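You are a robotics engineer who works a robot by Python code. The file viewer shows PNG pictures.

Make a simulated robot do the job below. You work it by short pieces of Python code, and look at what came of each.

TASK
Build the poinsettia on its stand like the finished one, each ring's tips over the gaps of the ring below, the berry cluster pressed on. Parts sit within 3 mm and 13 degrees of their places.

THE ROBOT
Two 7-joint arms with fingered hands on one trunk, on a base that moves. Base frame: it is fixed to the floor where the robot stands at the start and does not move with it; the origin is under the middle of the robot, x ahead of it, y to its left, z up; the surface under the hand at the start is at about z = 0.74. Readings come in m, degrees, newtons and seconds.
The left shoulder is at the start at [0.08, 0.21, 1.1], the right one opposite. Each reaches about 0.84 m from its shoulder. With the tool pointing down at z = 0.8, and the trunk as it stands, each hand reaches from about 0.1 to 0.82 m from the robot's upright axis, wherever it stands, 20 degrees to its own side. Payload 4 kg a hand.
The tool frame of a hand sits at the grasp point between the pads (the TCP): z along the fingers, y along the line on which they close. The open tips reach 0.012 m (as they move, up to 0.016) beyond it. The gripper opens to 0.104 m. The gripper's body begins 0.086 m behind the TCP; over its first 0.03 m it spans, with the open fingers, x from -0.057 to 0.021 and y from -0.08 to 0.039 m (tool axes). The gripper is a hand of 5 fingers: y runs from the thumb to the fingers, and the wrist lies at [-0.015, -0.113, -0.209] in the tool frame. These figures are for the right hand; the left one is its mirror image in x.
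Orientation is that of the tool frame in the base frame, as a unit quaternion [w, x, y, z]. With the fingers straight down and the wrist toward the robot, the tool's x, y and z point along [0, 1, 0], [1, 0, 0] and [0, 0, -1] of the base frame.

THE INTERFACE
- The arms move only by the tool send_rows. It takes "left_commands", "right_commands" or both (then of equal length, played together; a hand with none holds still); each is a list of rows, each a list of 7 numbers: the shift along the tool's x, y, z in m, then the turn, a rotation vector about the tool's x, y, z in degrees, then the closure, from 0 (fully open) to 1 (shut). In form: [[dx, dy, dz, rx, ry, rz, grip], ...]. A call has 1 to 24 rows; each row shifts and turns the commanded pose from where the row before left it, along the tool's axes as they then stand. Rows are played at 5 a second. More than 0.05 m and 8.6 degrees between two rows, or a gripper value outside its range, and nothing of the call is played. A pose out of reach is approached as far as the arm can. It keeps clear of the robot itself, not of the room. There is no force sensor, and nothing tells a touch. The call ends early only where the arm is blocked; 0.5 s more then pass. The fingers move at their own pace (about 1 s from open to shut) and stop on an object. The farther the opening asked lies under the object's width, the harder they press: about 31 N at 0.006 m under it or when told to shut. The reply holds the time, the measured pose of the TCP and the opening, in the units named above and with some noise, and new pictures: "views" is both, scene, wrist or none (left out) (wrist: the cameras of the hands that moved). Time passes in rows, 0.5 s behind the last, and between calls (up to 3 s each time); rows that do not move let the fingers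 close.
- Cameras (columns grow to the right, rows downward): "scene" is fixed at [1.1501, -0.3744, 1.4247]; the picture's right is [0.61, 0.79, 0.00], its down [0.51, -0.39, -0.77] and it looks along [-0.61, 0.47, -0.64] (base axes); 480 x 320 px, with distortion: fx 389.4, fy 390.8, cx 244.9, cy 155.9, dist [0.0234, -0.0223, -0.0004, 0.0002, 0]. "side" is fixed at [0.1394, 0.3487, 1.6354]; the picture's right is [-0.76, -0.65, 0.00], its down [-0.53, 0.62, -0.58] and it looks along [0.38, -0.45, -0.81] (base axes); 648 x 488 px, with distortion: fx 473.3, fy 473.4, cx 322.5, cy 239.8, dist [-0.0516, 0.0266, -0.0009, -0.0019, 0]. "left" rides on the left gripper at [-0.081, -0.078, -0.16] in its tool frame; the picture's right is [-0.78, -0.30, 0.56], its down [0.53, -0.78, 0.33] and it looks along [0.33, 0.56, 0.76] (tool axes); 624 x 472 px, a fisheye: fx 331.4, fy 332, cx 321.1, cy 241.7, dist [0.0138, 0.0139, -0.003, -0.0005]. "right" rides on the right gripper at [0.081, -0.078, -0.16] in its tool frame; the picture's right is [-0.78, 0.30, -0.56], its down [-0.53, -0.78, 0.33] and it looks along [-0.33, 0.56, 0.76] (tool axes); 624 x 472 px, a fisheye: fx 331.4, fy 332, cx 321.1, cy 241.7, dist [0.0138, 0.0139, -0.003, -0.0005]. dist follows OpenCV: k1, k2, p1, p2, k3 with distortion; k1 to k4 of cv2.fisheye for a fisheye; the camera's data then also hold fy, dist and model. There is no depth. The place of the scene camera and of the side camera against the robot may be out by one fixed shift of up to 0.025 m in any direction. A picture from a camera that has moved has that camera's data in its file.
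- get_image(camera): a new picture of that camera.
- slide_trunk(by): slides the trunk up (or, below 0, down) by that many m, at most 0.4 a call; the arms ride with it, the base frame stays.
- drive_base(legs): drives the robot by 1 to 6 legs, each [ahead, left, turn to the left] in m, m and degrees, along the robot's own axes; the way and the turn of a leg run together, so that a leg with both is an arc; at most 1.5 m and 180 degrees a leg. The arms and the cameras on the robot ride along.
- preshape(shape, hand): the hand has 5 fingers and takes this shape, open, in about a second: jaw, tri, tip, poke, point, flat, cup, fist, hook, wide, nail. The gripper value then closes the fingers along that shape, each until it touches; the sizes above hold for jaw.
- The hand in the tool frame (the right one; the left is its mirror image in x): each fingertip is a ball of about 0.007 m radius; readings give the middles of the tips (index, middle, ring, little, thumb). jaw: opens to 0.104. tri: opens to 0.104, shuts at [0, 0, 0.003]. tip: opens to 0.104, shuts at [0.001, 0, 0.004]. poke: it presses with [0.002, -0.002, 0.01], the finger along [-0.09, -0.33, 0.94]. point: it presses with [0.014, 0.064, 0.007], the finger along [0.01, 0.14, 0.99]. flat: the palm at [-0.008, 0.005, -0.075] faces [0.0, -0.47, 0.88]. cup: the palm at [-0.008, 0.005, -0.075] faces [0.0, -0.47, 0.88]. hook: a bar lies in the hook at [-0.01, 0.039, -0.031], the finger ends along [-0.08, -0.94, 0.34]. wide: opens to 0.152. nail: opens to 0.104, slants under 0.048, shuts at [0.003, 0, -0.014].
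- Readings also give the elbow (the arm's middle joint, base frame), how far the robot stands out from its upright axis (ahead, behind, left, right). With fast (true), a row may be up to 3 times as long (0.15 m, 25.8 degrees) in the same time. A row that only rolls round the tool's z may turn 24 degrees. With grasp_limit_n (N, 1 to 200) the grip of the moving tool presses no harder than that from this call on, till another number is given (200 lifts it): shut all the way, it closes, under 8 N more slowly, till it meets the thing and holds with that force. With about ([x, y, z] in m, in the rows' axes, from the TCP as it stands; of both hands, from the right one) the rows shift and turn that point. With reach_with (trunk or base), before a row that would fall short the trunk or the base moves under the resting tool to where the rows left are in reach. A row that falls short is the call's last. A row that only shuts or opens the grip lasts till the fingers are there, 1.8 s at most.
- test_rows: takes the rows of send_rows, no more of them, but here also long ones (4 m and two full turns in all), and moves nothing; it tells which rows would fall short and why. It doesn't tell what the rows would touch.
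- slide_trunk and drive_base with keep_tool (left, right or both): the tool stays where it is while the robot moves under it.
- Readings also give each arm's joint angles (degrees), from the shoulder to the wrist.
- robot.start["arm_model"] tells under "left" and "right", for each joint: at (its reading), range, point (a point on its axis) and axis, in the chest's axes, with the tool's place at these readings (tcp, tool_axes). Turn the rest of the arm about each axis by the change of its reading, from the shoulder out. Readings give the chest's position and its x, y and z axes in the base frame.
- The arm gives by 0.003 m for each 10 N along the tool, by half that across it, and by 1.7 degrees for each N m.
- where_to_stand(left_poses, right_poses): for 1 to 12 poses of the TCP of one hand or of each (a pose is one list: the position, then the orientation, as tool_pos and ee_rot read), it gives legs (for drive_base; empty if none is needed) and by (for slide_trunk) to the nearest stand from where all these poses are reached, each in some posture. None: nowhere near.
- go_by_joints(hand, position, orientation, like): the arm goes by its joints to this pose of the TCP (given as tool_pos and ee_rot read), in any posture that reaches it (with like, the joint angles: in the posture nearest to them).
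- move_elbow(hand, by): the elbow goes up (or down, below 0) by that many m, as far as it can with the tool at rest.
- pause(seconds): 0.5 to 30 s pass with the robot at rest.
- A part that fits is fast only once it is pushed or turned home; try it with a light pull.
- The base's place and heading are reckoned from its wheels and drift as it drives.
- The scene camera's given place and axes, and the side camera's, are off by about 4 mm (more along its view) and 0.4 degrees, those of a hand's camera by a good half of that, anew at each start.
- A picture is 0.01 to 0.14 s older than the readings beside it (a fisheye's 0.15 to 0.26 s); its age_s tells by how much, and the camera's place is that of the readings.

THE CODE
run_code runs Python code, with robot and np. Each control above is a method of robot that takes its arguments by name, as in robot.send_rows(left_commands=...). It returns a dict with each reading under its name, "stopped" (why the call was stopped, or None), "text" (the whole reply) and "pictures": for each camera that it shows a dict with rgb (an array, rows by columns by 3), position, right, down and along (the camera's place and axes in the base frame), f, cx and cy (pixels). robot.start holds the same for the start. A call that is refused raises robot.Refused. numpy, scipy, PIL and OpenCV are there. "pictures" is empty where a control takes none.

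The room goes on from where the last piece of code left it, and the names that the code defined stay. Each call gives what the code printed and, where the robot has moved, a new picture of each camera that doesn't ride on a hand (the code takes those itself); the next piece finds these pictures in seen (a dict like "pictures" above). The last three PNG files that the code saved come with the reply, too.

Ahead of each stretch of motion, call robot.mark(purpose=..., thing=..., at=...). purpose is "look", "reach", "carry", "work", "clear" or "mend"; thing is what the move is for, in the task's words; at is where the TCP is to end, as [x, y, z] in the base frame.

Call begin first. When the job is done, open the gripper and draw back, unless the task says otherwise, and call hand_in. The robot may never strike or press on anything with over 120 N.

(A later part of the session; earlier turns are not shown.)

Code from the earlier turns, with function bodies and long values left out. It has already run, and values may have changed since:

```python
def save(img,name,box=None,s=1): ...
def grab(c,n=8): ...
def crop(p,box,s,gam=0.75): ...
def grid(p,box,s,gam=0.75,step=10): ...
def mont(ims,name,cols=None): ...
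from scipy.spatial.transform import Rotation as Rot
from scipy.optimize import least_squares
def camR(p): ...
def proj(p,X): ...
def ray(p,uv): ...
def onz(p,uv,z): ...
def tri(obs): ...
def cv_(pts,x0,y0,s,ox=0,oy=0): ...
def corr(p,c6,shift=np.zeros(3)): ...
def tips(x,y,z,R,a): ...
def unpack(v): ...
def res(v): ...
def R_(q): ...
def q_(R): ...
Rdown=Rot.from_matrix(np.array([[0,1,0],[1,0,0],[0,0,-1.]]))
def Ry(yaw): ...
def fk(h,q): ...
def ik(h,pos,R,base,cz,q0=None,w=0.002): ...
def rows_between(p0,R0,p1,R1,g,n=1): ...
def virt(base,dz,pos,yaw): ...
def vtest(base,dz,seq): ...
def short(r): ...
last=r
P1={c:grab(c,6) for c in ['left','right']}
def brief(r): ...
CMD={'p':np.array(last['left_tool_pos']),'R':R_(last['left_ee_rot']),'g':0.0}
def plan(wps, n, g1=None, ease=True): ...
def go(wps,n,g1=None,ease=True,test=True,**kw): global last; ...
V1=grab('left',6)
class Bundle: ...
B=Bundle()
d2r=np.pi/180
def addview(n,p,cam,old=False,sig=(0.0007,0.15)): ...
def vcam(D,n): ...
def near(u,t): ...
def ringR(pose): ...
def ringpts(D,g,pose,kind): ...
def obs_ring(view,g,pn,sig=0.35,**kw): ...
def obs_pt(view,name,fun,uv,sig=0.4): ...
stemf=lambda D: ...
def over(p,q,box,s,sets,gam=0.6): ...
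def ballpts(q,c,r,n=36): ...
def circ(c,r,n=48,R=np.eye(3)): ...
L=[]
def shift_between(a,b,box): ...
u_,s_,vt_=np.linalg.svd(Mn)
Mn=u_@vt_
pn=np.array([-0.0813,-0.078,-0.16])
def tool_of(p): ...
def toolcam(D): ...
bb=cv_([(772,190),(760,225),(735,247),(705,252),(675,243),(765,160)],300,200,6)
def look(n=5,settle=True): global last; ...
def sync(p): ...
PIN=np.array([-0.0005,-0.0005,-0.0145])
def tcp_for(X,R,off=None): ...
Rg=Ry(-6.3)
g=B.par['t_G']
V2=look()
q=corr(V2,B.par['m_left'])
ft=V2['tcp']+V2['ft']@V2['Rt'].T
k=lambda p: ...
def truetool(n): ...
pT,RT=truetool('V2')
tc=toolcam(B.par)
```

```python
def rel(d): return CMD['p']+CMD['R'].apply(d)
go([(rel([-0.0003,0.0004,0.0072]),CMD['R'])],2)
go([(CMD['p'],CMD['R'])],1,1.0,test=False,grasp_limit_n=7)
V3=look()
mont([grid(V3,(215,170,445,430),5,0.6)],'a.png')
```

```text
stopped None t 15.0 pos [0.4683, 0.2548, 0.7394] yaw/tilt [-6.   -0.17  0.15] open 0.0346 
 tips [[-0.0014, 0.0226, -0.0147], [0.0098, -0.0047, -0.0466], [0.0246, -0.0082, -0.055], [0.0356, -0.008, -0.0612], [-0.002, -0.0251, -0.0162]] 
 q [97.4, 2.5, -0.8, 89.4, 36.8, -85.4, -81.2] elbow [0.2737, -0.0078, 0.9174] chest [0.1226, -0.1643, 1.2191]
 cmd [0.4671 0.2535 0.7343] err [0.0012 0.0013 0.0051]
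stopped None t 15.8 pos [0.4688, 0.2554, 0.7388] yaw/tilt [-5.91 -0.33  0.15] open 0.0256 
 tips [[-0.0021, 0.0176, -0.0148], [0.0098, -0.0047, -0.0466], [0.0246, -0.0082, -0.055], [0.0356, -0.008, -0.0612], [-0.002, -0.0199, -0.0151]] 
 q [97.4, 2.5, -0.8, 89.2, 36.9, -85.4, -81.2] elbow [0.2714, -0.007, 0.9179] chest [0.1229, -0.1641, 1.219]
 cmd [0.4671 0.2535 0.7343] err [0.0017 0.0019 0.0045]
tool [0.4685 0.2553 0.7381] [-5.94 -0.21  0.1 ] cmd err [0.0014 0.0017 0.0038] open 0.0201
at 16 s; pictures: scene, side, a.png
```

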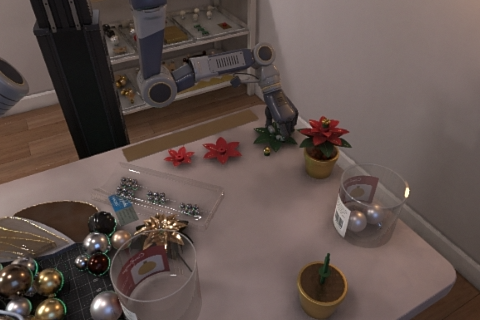

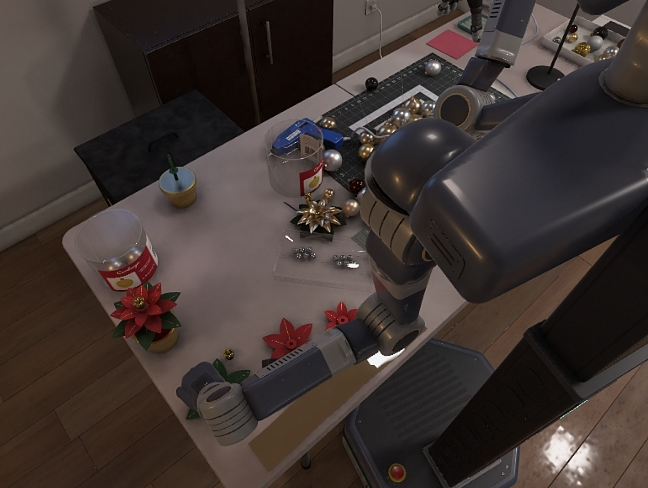

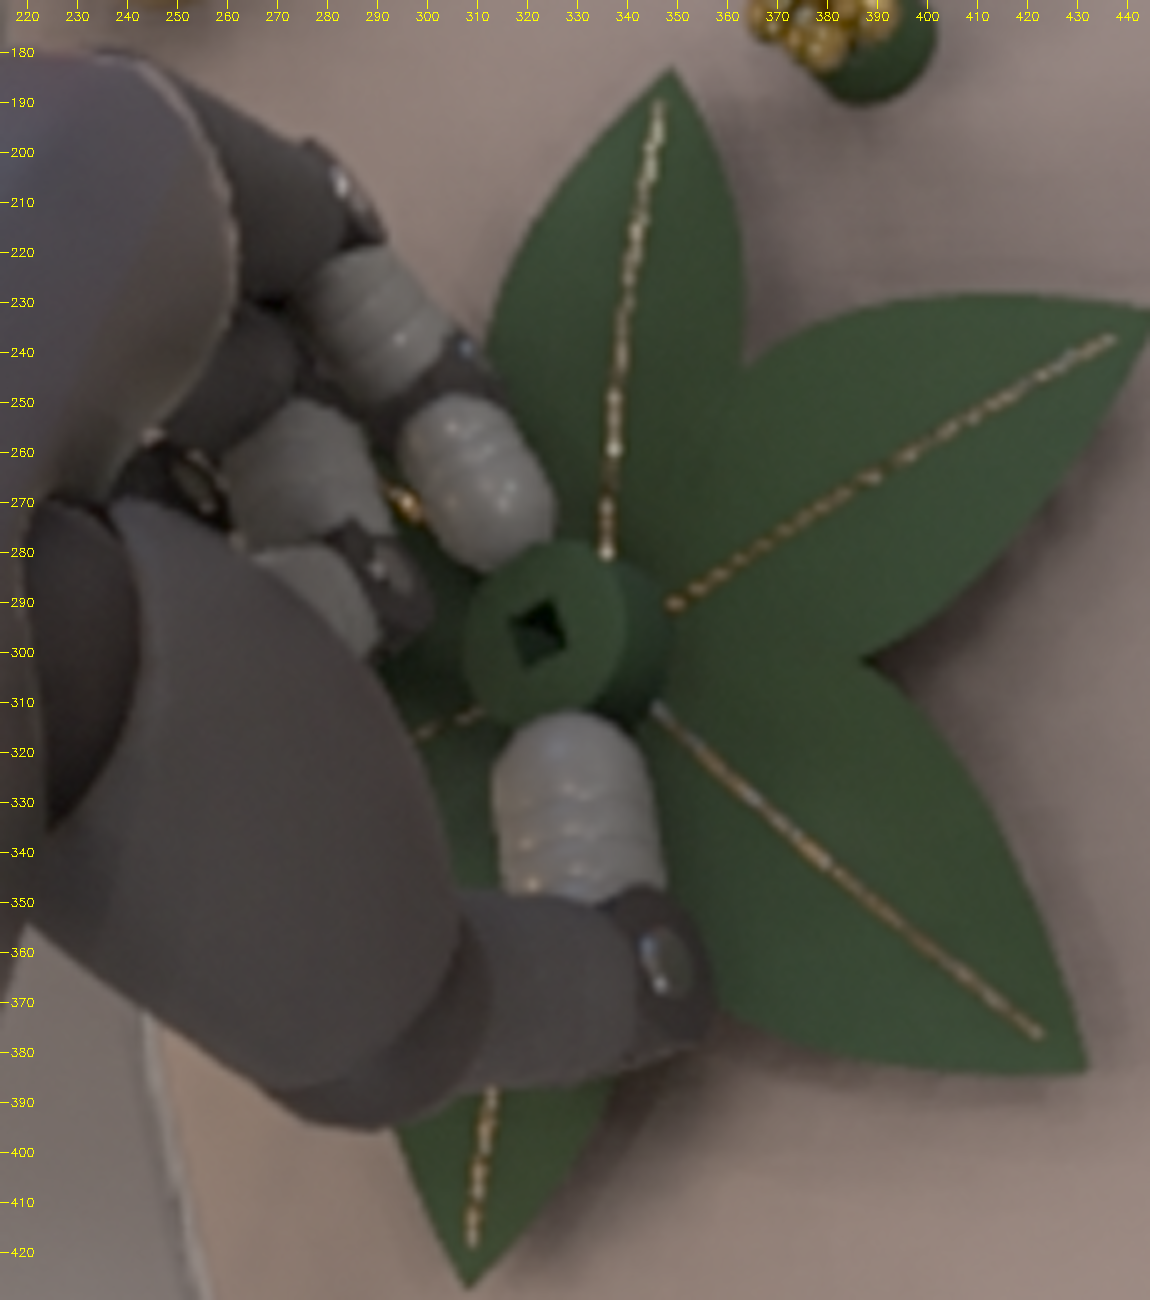

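```python
robot.mark(purpose='carry',thing='green ring',at=[0.91,-0.024,0.85])
go([(CMD['p']+[0,0,0.045],CMD['R'])],6)
V4=look()
mont([grid(V4,(215,170,460,440),5,0.6)],'a.png')
```

```text
stopped None t 18.0 pos [0.4673, 0.2539, 0.7782] yaw/tilt [-6.    0.09 -0.08] open 0.0146 
 tips [[-0.003, 0.0137, -0.0135], [0.0087, -0.0035, -0.0594], [0.0253, -0.005, -0.0643], [0.0368, -0.0054, -0.0712], [-0.0017, -0.0181, -0.0148]] 
 q [96.9, 3.7, -0.1, 96.0, 36.5, -92.0, -76.5] elbow [0.2758, -0.0006, 0.9204] chest [0.1231, -0.1642, 1.2203]
 cmd [0.4671 0.2535 0.7793] err [ 0.0002  0.0004 -0.0011]
tool [0.4677 0.2531 0.7794] [-5.99  0.07 -0.07] cmd err [ 0.0006 -0.0004  0.0001] open 0.0146
at 18 s; pictures: scene, side, a.png
```

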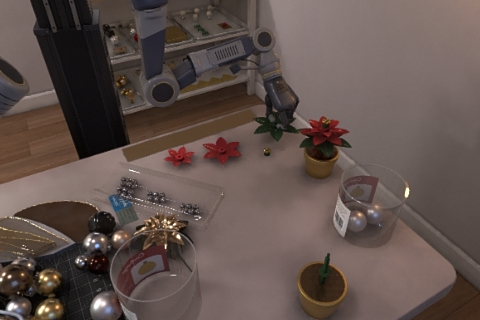

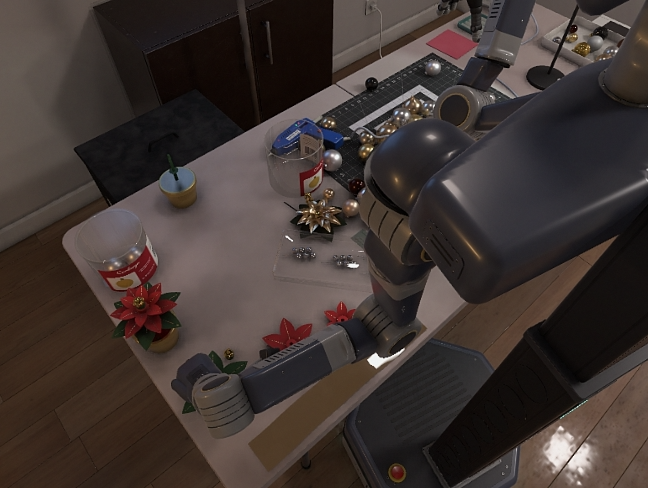

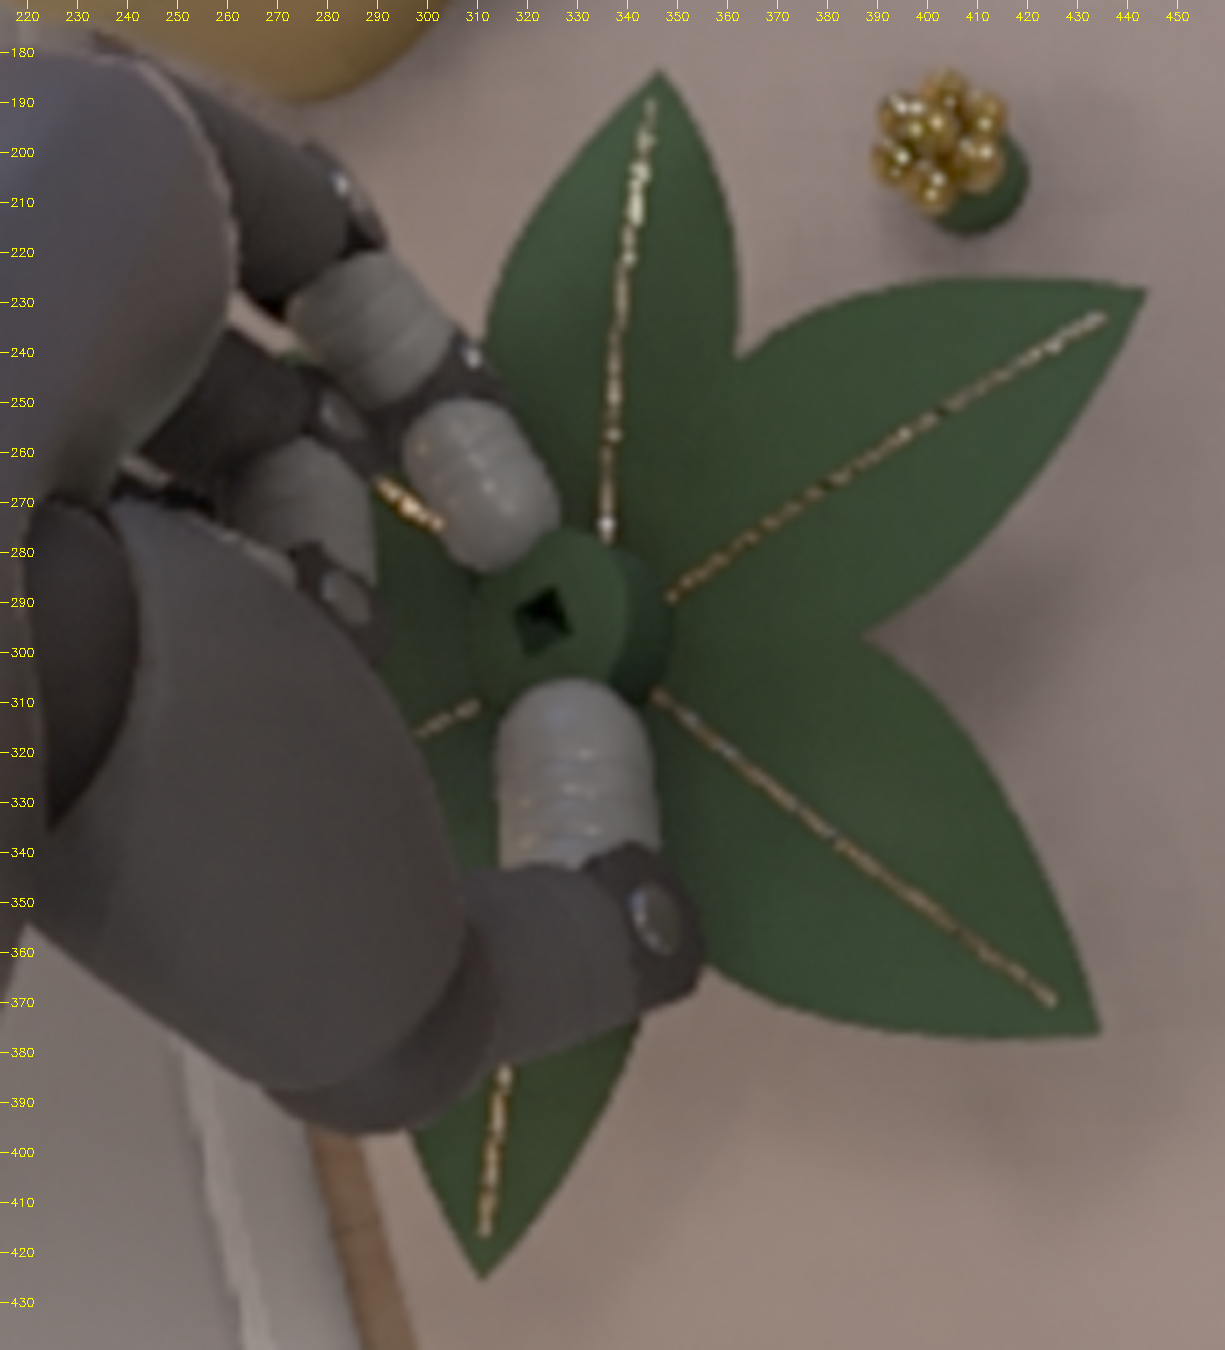

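```python
def pnp(q,g,pose0,**kw):
    D=B.par
    def f(v):
        return np.concatenate([near(proj(q,ringpts(D,g,v,kind)),t).ravel() for kind,t in kw.items()])
    o=least_squares(f,pose0,x_scale='jac'); print(g,'pose',o.x[:3],'yaw %.1f'%o.x[3],'tilt',np.degrees(o.x[4:]).round(2),'rms %.2f'%np.sqrt(np.mean(o.fun**2))); return o.x
def levelcam(D=None):
    # hand camera in a frame at the TCP with the axes of the base at yaw 0 (x=tool y, y=tool x, z up)
    tc=toolcam(D or B.par); M=Rdown.as_matrix(); q=dict(tc); q['position']=M@tc['position']
    for k in('right','down','along'): q[k]=M@tc[k]
    return q
lc=levelcam(); k=lambda p:cv_(p,215,170,5)
h3=pnp(lc,'G',[0,-0.002,0.012,28,0,0],tips=k([(671,65),(1088,1072),(468,1290)]),val=k([(746,365),(860,661)]),corn=k([(551,598),(568,645),(526,668),(509,621)]))
h4=pnp(lc,'G',[0,-0.002,0.012,28,0,0],tips=k([(658,68),(1149,290),(1102,1033),(482,1282)]),val=k([(738,360),(860,636)]),corn=k([(552,586),(571,632),(531,657),(513,611)]))
V5=look()
print(shift_between(V4['rgbf'],V5['rgbf'],(340,235,440,370)),shift_between(V4['rgbf'],V5['rgbf'],(300,250,345,335)),V5['ft'])
```

```text
G pose [-0.0024 -0.0023  0.0134] yaw 27.6 tilt [-0.76  0.74] rms 0.26
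G pose [-0.0006 -0.0023  0.0119] yaw 29.6 tilt [0.75 0.87] rms 0.46
tool [0.4676 0.2531 0.7794] [-5.98  0.07 -0.08] cmd err [ 0.0005 -0.0004  0.0001] open 0.0146
[0.0108 0.0137] [ 0.0137 -0.0095] [[-0.003   0.0137 -0.0135]
 [ 0.0087 -0.0035 -0.0594]
 [ 0.0256 -0.0041 -0.0653]
 [ 0.0368 -0.0054 -0.0712]
 [-0.0017 -0.0181 -0.0148]]
at 19 s; pictures: scene, side
```

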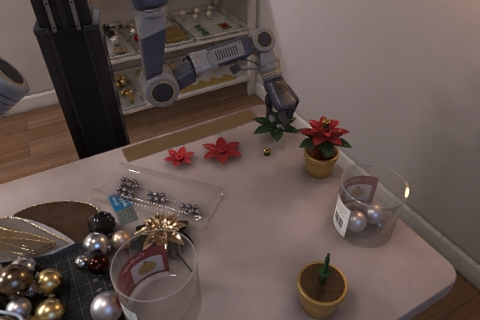

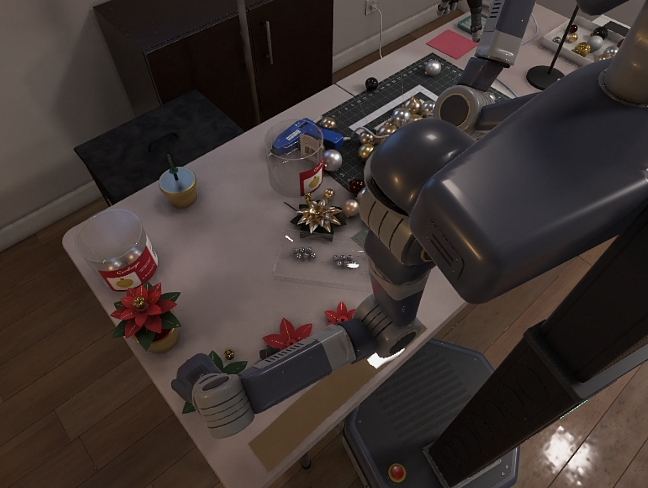

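```python
Rp=Ry(-7.8); sx,sy=B.par['stem'][:2]; fw=Rp.apply([0,1,0])
H1=np.array([sx,sy,0.905])-0.13*fw
go([((0.485,0.19,0.85),Ry(-8)),((0.60,0.05,0.90),Ry(-8)),(H1,Rp)],16)
V6=look(6); S6=grab('scene',6); D6=grab('side',6)
mont([crop(V6,(0,0,624,472),2.5,0.65)],'a.png')
```

```text
stopped None t 22.7 pos [0.7834, -0.0058, 0.9038] yaw/tilt [-7.7   0.33 -0.14] open 0.0155 
 tips [[-0.003, 0.0137, -0.0135], [0.0087, -0.0035, -0.0594], [0.0256, -0.0041, -0.0653], [0.0368, -0.0054, -0.0712], [-0.0016, -0.0174, -0.015]] 
 q [43.9, 34.1, -25.5, 86.8, 16.1, -80.5, -0.1] elbow [0.4158, 0.0639, 0.9608] chest [0.1237, -0.1645, 1.2178]
 cmd [ 0.7804 -0.0065  0.905 ] err [ 0.003   0.0007 -0.0012]
tool [ 0.7821 -0.0053  0.9038] [-7.69  0.35 -0.12] cmd err [ 0.0017  0.0012 -0.0012] open 0.0155
at 23 s; pictures: scene, side, a.png
```

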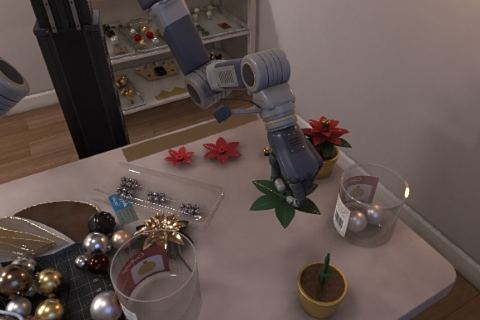

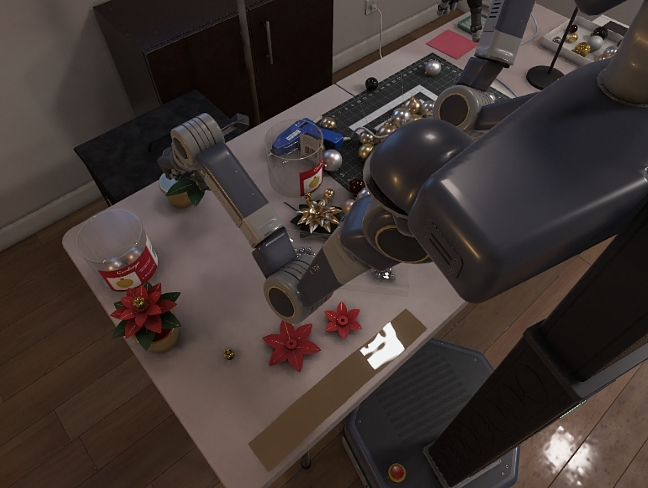

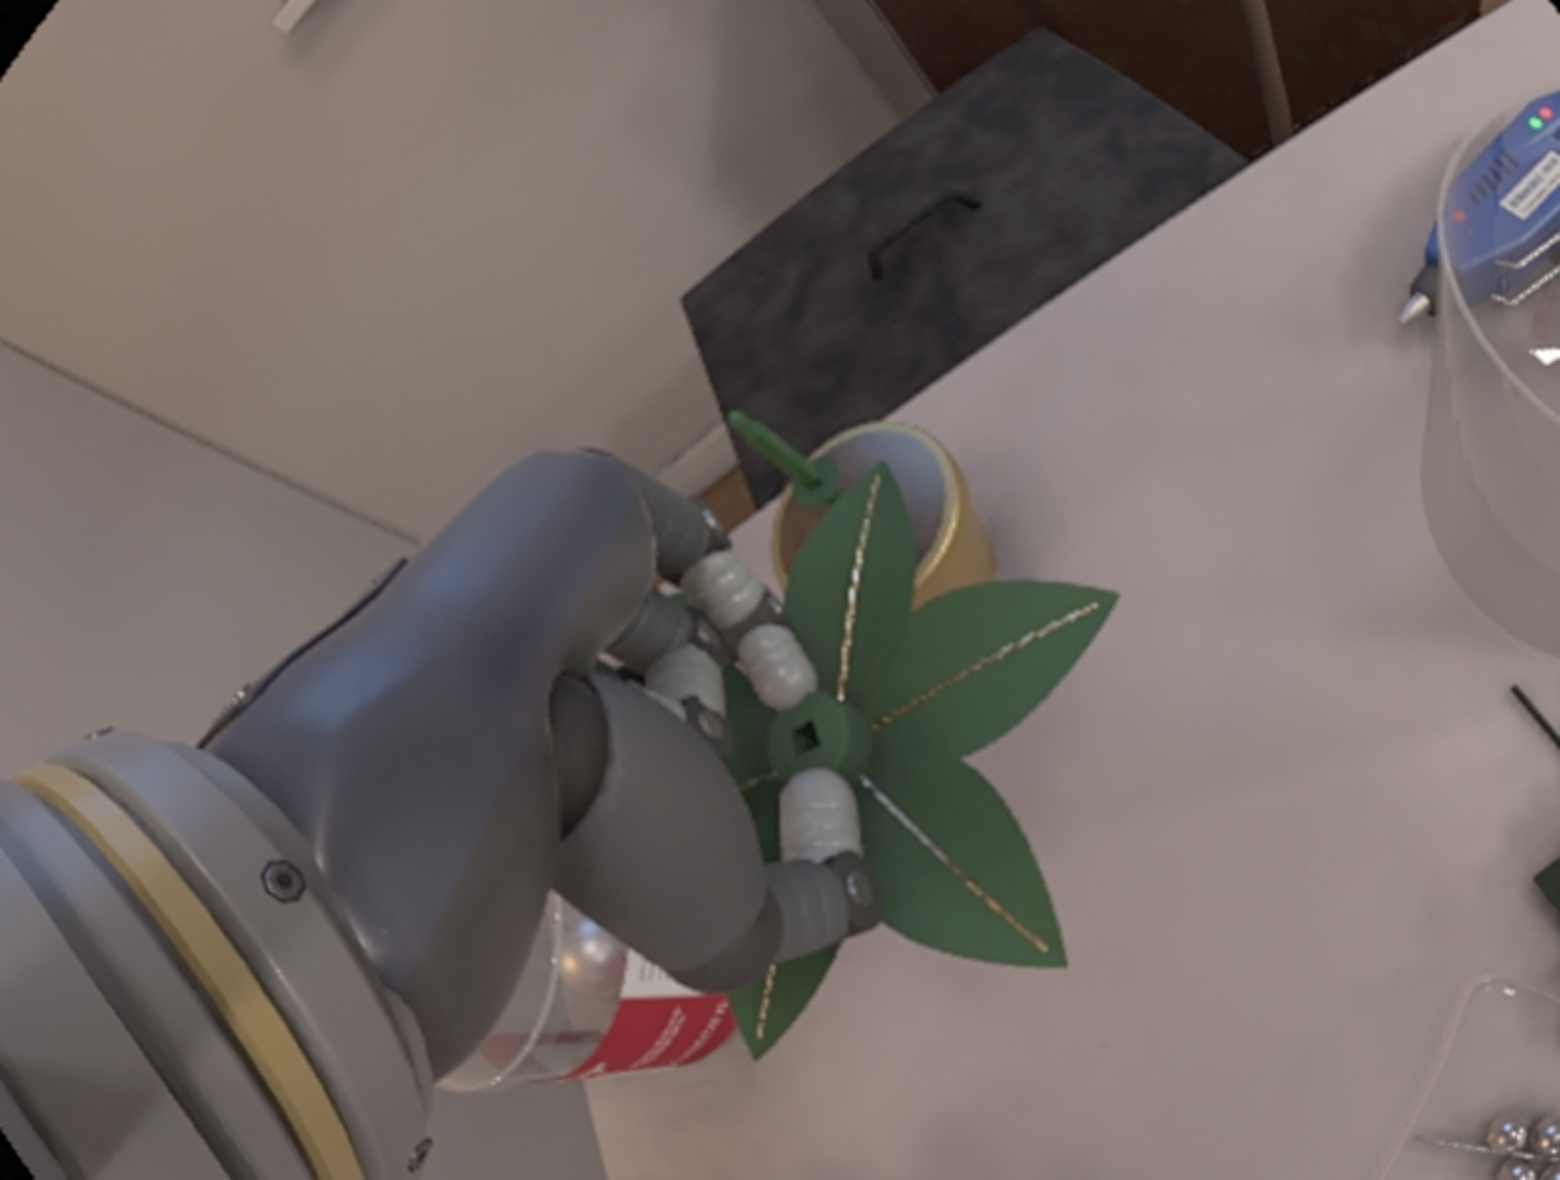

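```python
mont([grid(V6,(280,150,410,260),11,0.6)],'a.png')
mont([grid(V6,(270,170,460,440),5,0.6)],'b.png')
mont([grid(S6,(240,160,360,320),8,0.6),grid(P1['left'],(320,270,400,340),10,0.6)],'c.png')
```

```text
at 23 s; pictures: a.png, b.png, c.png
```

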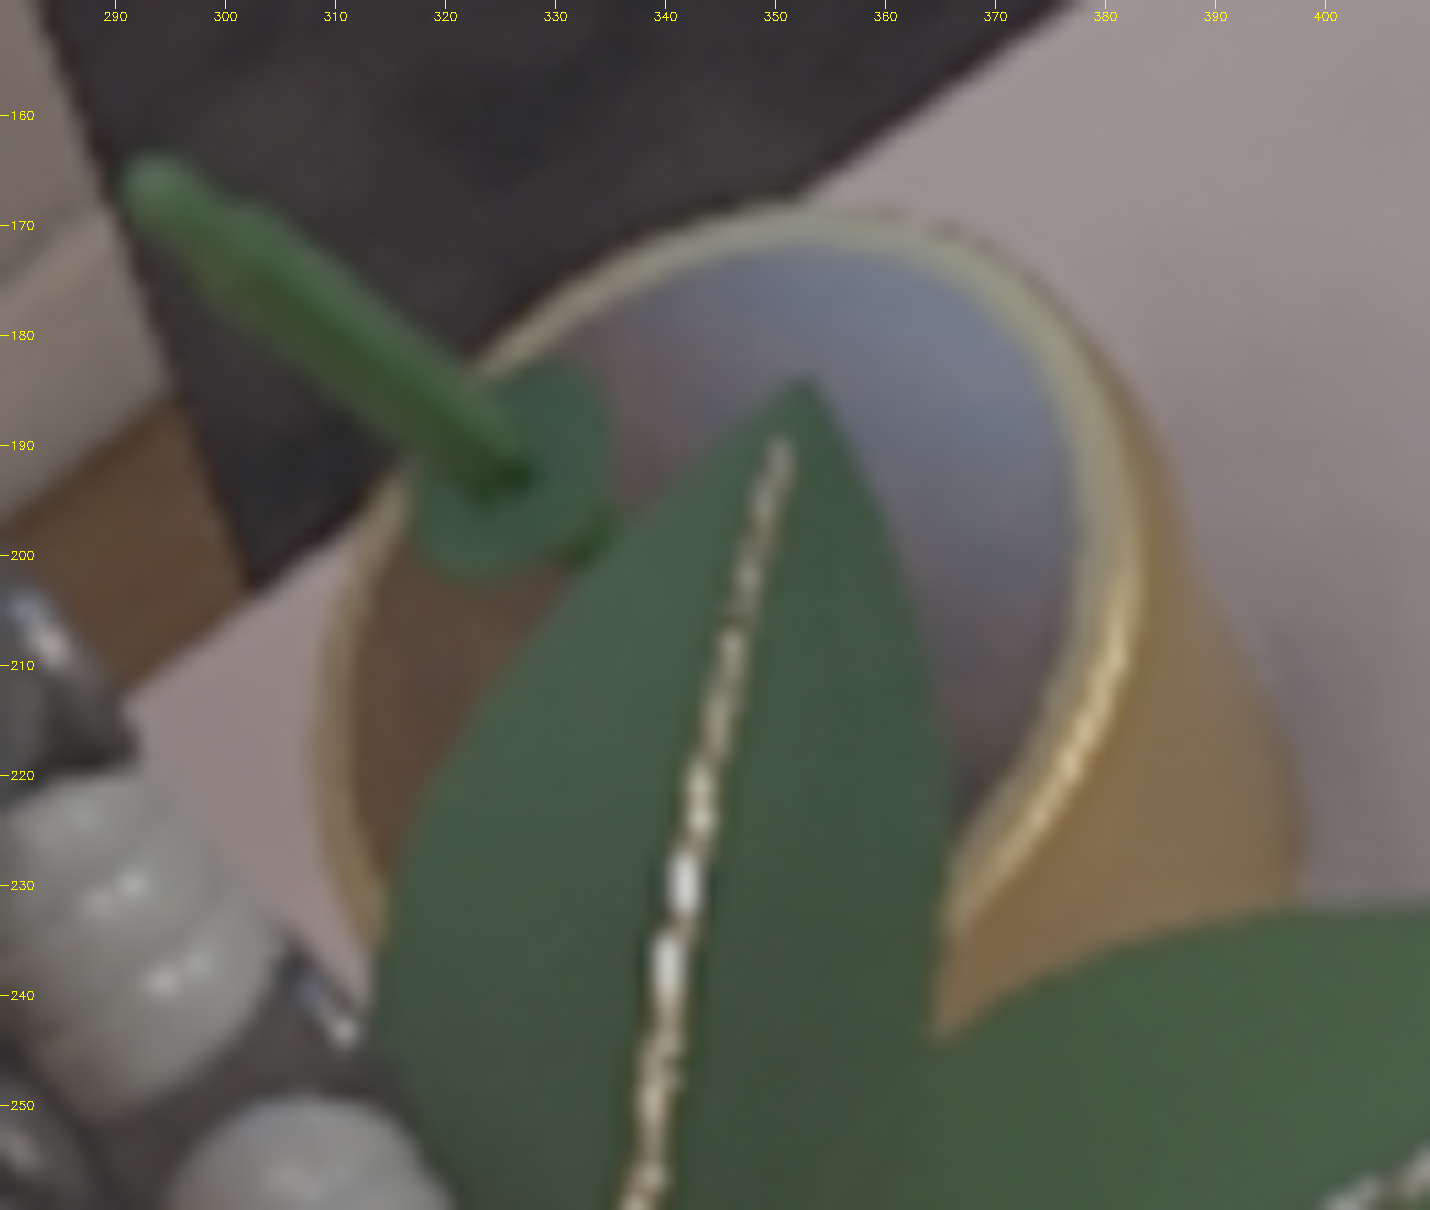

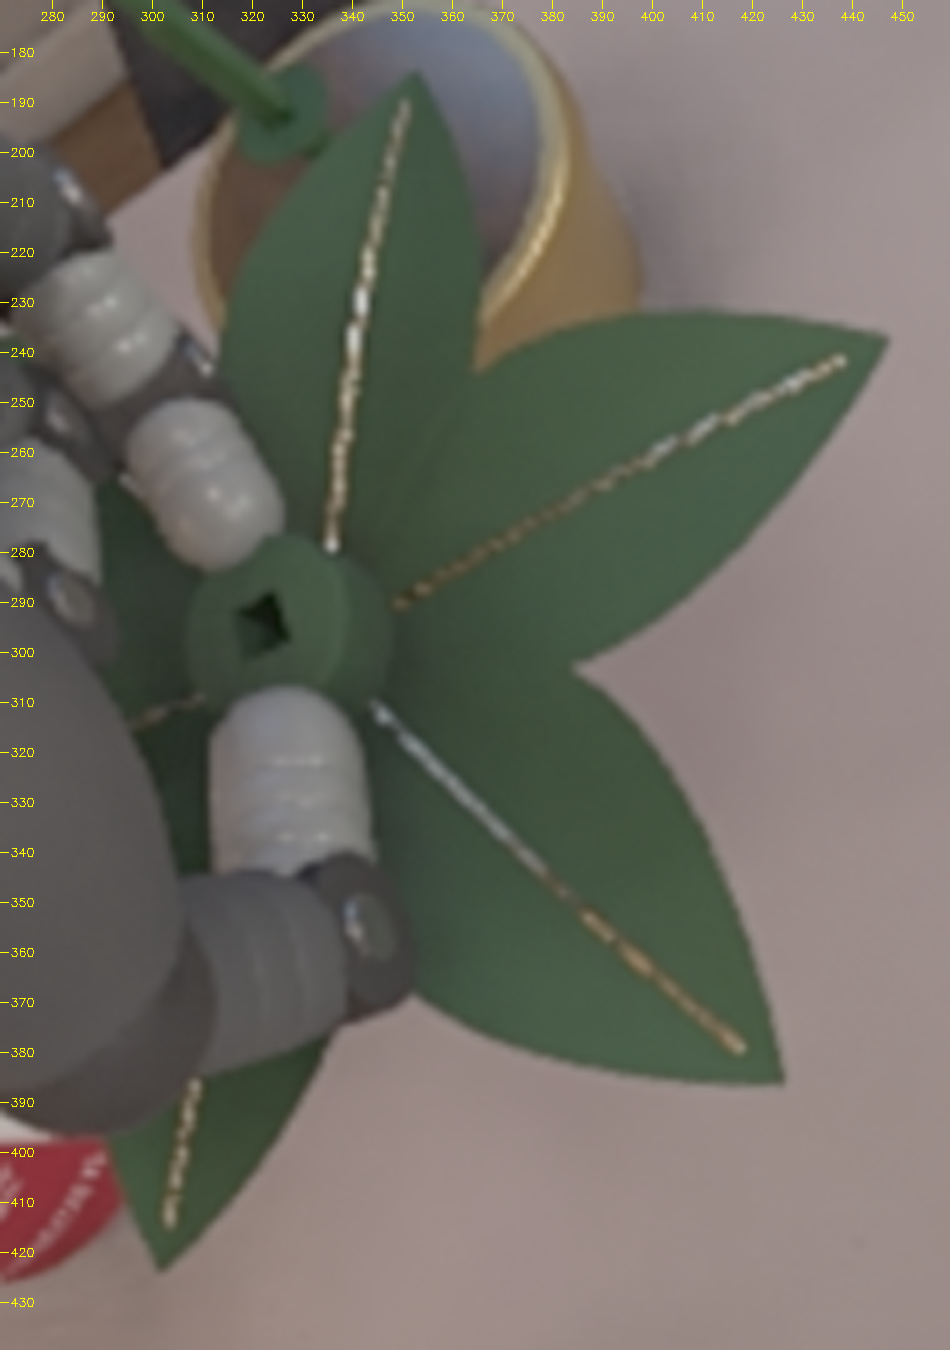

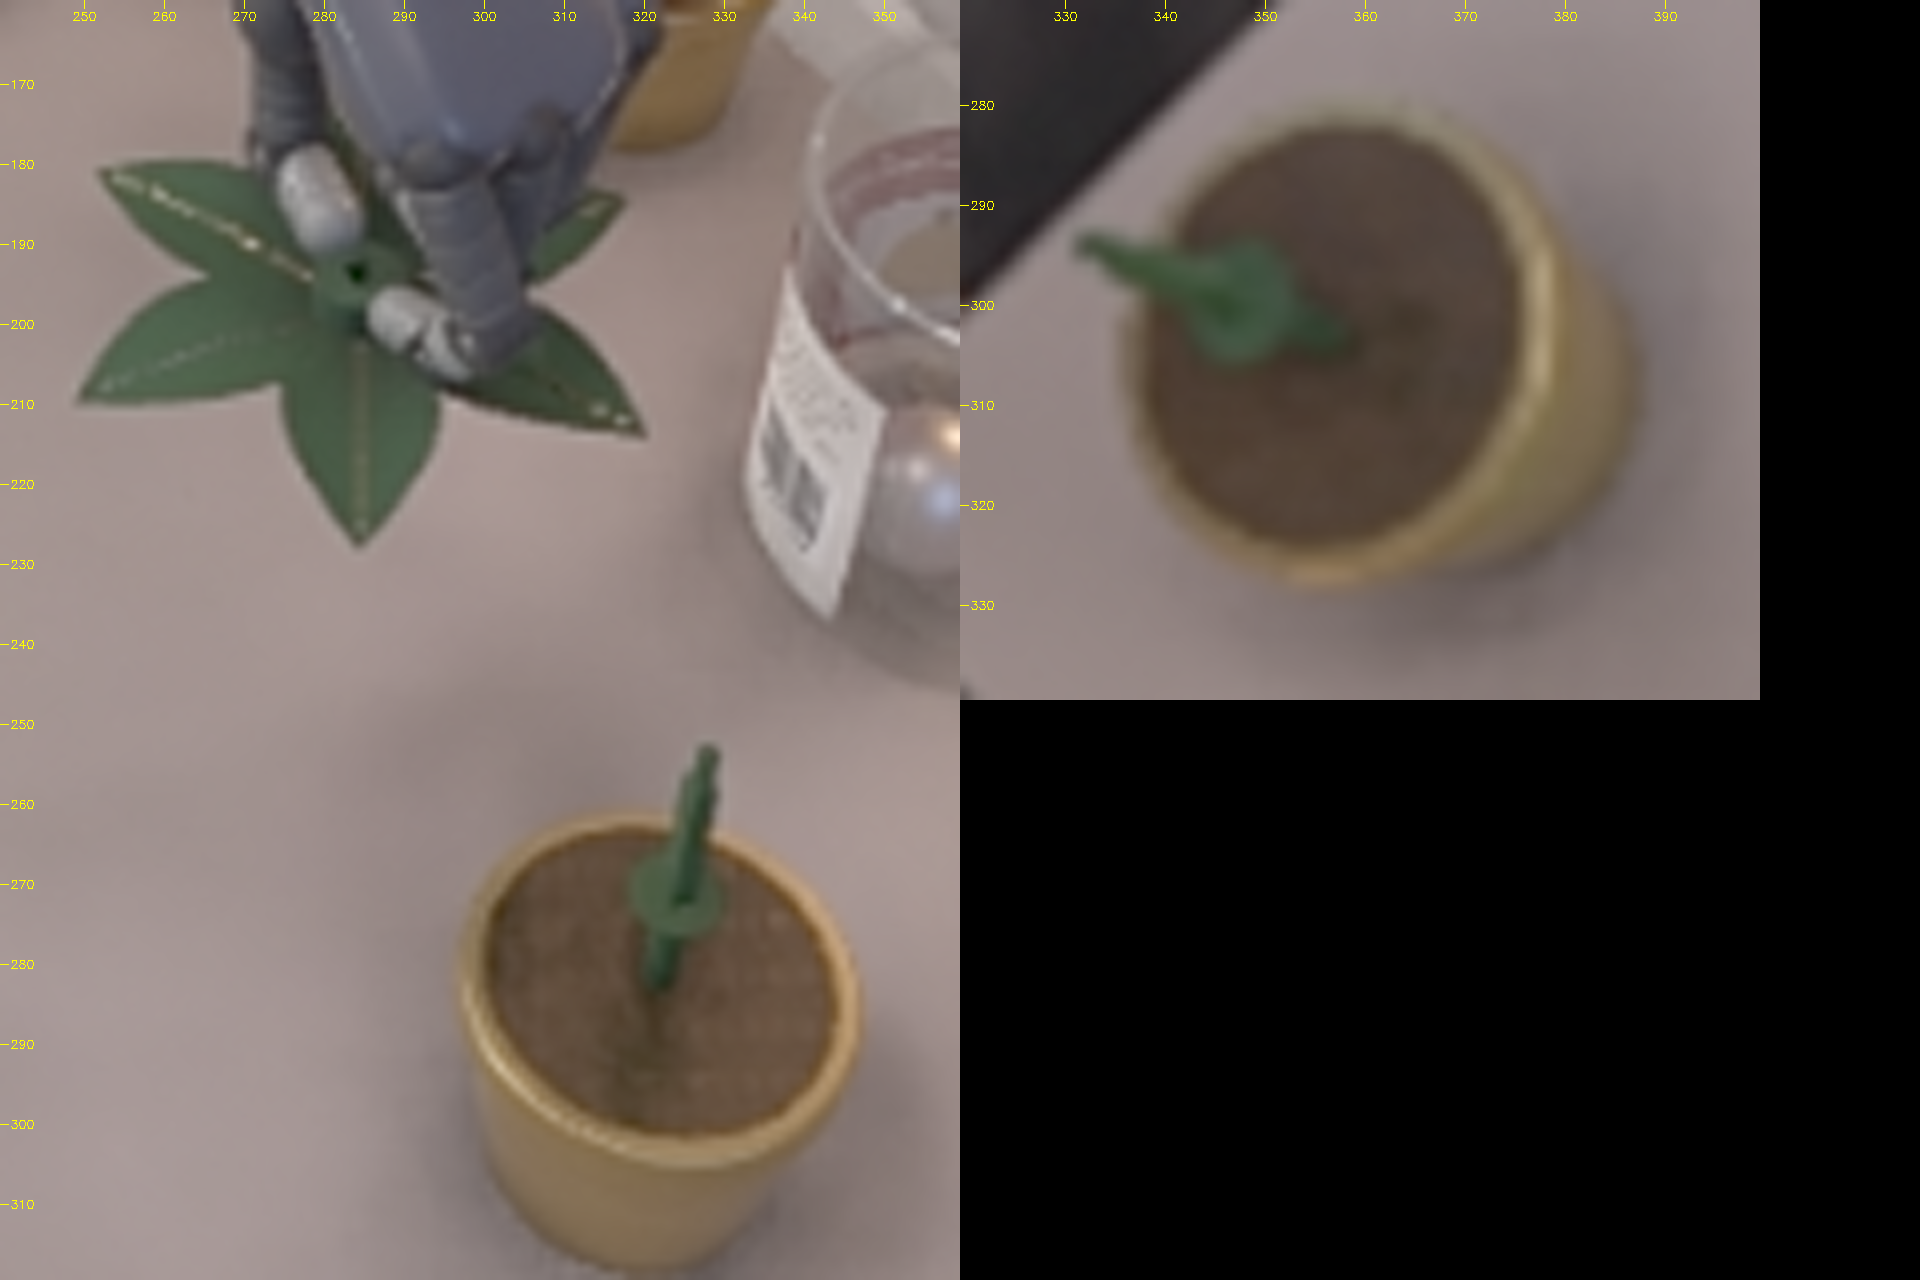

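```python
addview('V6',V6,'left',sig=(0.0009,0.12)); addview('L1',P1['left'],'left',sig=(0.0009,0.12)); addview('S6',S6,'scene',True)
obs_pt('V6','stem',lambda D:stemf(D)[:2],cv_([(158,186),(515,472)],280,150,11),0.3)
obs_pt('L1','stem',stemf,cv_([(1090,244),(1240,300),(1340,337)],320,270,10,960),0.4)
obs_pt('S6','stem',stemf,cv_([(708,756),(676,893),(660,980)],240,160,8),0.25)
B.add('h6',[0.781,-0.008,0.916,18,0,0])
k=lambda p:cv_(p,270,170,5)
o6=dict(tips=k([(414,68),(891,338),(786,1086),(161,1274)]),val=k([(476,373),(571,667)]),corn=k([(276,590),(291,636),(249,655),(233,610)]))
obs_ring('V6','G','h6',**o6)
k=lambda p:cv_(p,240,160,8)
obs_ring('S6','G','h6',hole=k([(357,272)]),tips=k([(95,170),(74,403),(360,549),(649,437),(628,197)]),val=k([(212,274),(281,382),(440,394)]))
B.solve(); B.show('stem','h6','t_M','t_S','berry','m_left','v_V6','odo')
print('tilt',np.degrees(B.par['h6'][4:])); pT,RT=truetool('V6'); print('tool',pT,CMD['p'],'hub in tool',RT.T@(B.par['h6'][:3]-pT))
lc=levelcam(); pnp(lc,'G',[0,-0.002,0.012,26,0,0],**o6)
```

```text
rms {'scene0:t_S': 1.1, 'scene0:t_M': 0.7, 'scene0:t_G': 0.5, 'side0:t_G': 1.2, 'side0:t_M': 1.8, 'side0:t_S': 0.9, 'left0:t_G': 0.6, 'left0:t_M': 0.5, 'right0:t_S': 0.3, 'right0:t_M': 0.5, 'scene0:stem': 0.5, 'scene0:berry': 0.1, 'side0:stem': 0.3, 'side0:berry': 0.6, 'left0:stem': 0.8, 'left0:berry': 0.4, 'right0:stem': 0.5, 'V1:t_G': 1.0, 'V1:t_M': 0.7, 'fing': 0.2, 'V2:t_G': 0.9, 'fing2': 0.4, 'V6:stem': 0.2, 'L1:stem': 0.8, 'S6:stem': 0.7, 'V6:h6': 1.6, 'S6:h6': 1.1}
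stem [ 0.9102 -0.0237  0.8889  0.8386  0.8055] +- [0.0013 0.001  0.0014 0.0014 0.0015]
h6 [ 0.7811 -0.0064  0.9168 17.8329  0.0212  0.0185] +- [0.0011 0.0009 0.0013 0.1756 0.0048 0.0051]
t_M [ 0.4292  0.0889  0.7528 28.6428] +- [0.0009 0.0009 0.0014 0.1445]
t_S [ 0.3842 -0.02    0.7524 13.9811] +- [0.001  0.001  0.0016 0.2688]
berry [0.5088 0.1865 0.7575] +- [0.0012 0.0011 0.0025]
m_left [-0.0021  0.002   0.001  -0.0031 -0.0025 -0.0005] +- [0.0005 0.0006 0.0013 0.0018 0.002  0.0017]
v_V6 [-0.0002  0.0004  0.0009 -0.0001 -0.0007  0.0008] +- [0.0007 0.0007 0.0007 0.002  0.002  0.0019]
odo [-0.0019  0.0025  0.0052] +- [0.0013 0.0015 0.0021]
tilt [1.2161 1.0583]
tool [ 0.7819 -0.0049  0.9047] [ 0.7804 -0.0065  0.905 ] hub in tool [-0.0017 -0.0007 -0.0122]
G pose [-0.0006 -0.0016  0.0121] yaw 25.4 tilt [1.08 1.01] rms 0.56
at 23 s; pictures: none, as the robot has not moved
```

```python
def move_ring(pose,pT,RT,tgt,yaw,level=1.0):
    # new commanded pose that takes the held part from pose to tgt (hub top), at this yaw, level
    Rr=Rot.from_matrix(ringR(pose)); Rn=Rot.from_rotvec([pose[4]*(1-level),pose[5]*(1-level),0])*Rot.from_euler('z',yaw,degrees=True)
    dR=Rn*Rr.inv(); pnew=np.array(tgt)+dR.apply(pT-pose[:3])
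    return CMD['p']+(pnew-pT), dR*CMD['R']
stm=B.par['stem']
p1,R1=move_ring(B.par['h6'],pT,RT,[stm[0],stm[1],0.911],21.9); print(p1)
go([((CMD['p']+p1)/2+[0,0,0.003],R1),(p1,R1)],8)
V7=look(8); S7=grab('scene',10); D7=grab('side',6)
mont([grid(V7,(270,170,470,440),5,0.6)],'a.png')
mont([grid(S7,(275,195,380,320),10,0.6),grid(D7,(120,100,220,215),8,0.6)],'b.png')
```

```text
[ 0.9096 -0.024   0.8991]
stopped None t 25.1 pos [0.9097, -0.0222, 0.8979] yaw/tilt [-3.66 -0.77 -1.16] open 0.0155 
 tips [[-0.003, 0.0137, -0.0135], [0.0087, -0.0035, -0.0594], [0.0256, -0.0041, -0.0653], [0.0368, -0.0054, -0.0712], [-0.0016, -0.0174, -0.015]] 
 q [32.3, 54.6, -22.4, 49.8, 16.8, -63.6, 4.4] elbow [0.5049, 0.0493, 1.0312] chest [0.1269, -0.1647, 1.2184]
 cmd [ 0.9096 -0.024   0.8991] err [ 0.0001  0.0018 -0.0012]
tool [ 0.9105 -0.0229  0.8997] [-3.56 -1.   -1.12] cmd err [0.0009 0.0011 0.0006] open 0.0154
at 26 s; pictures: scene, side, a.png
```

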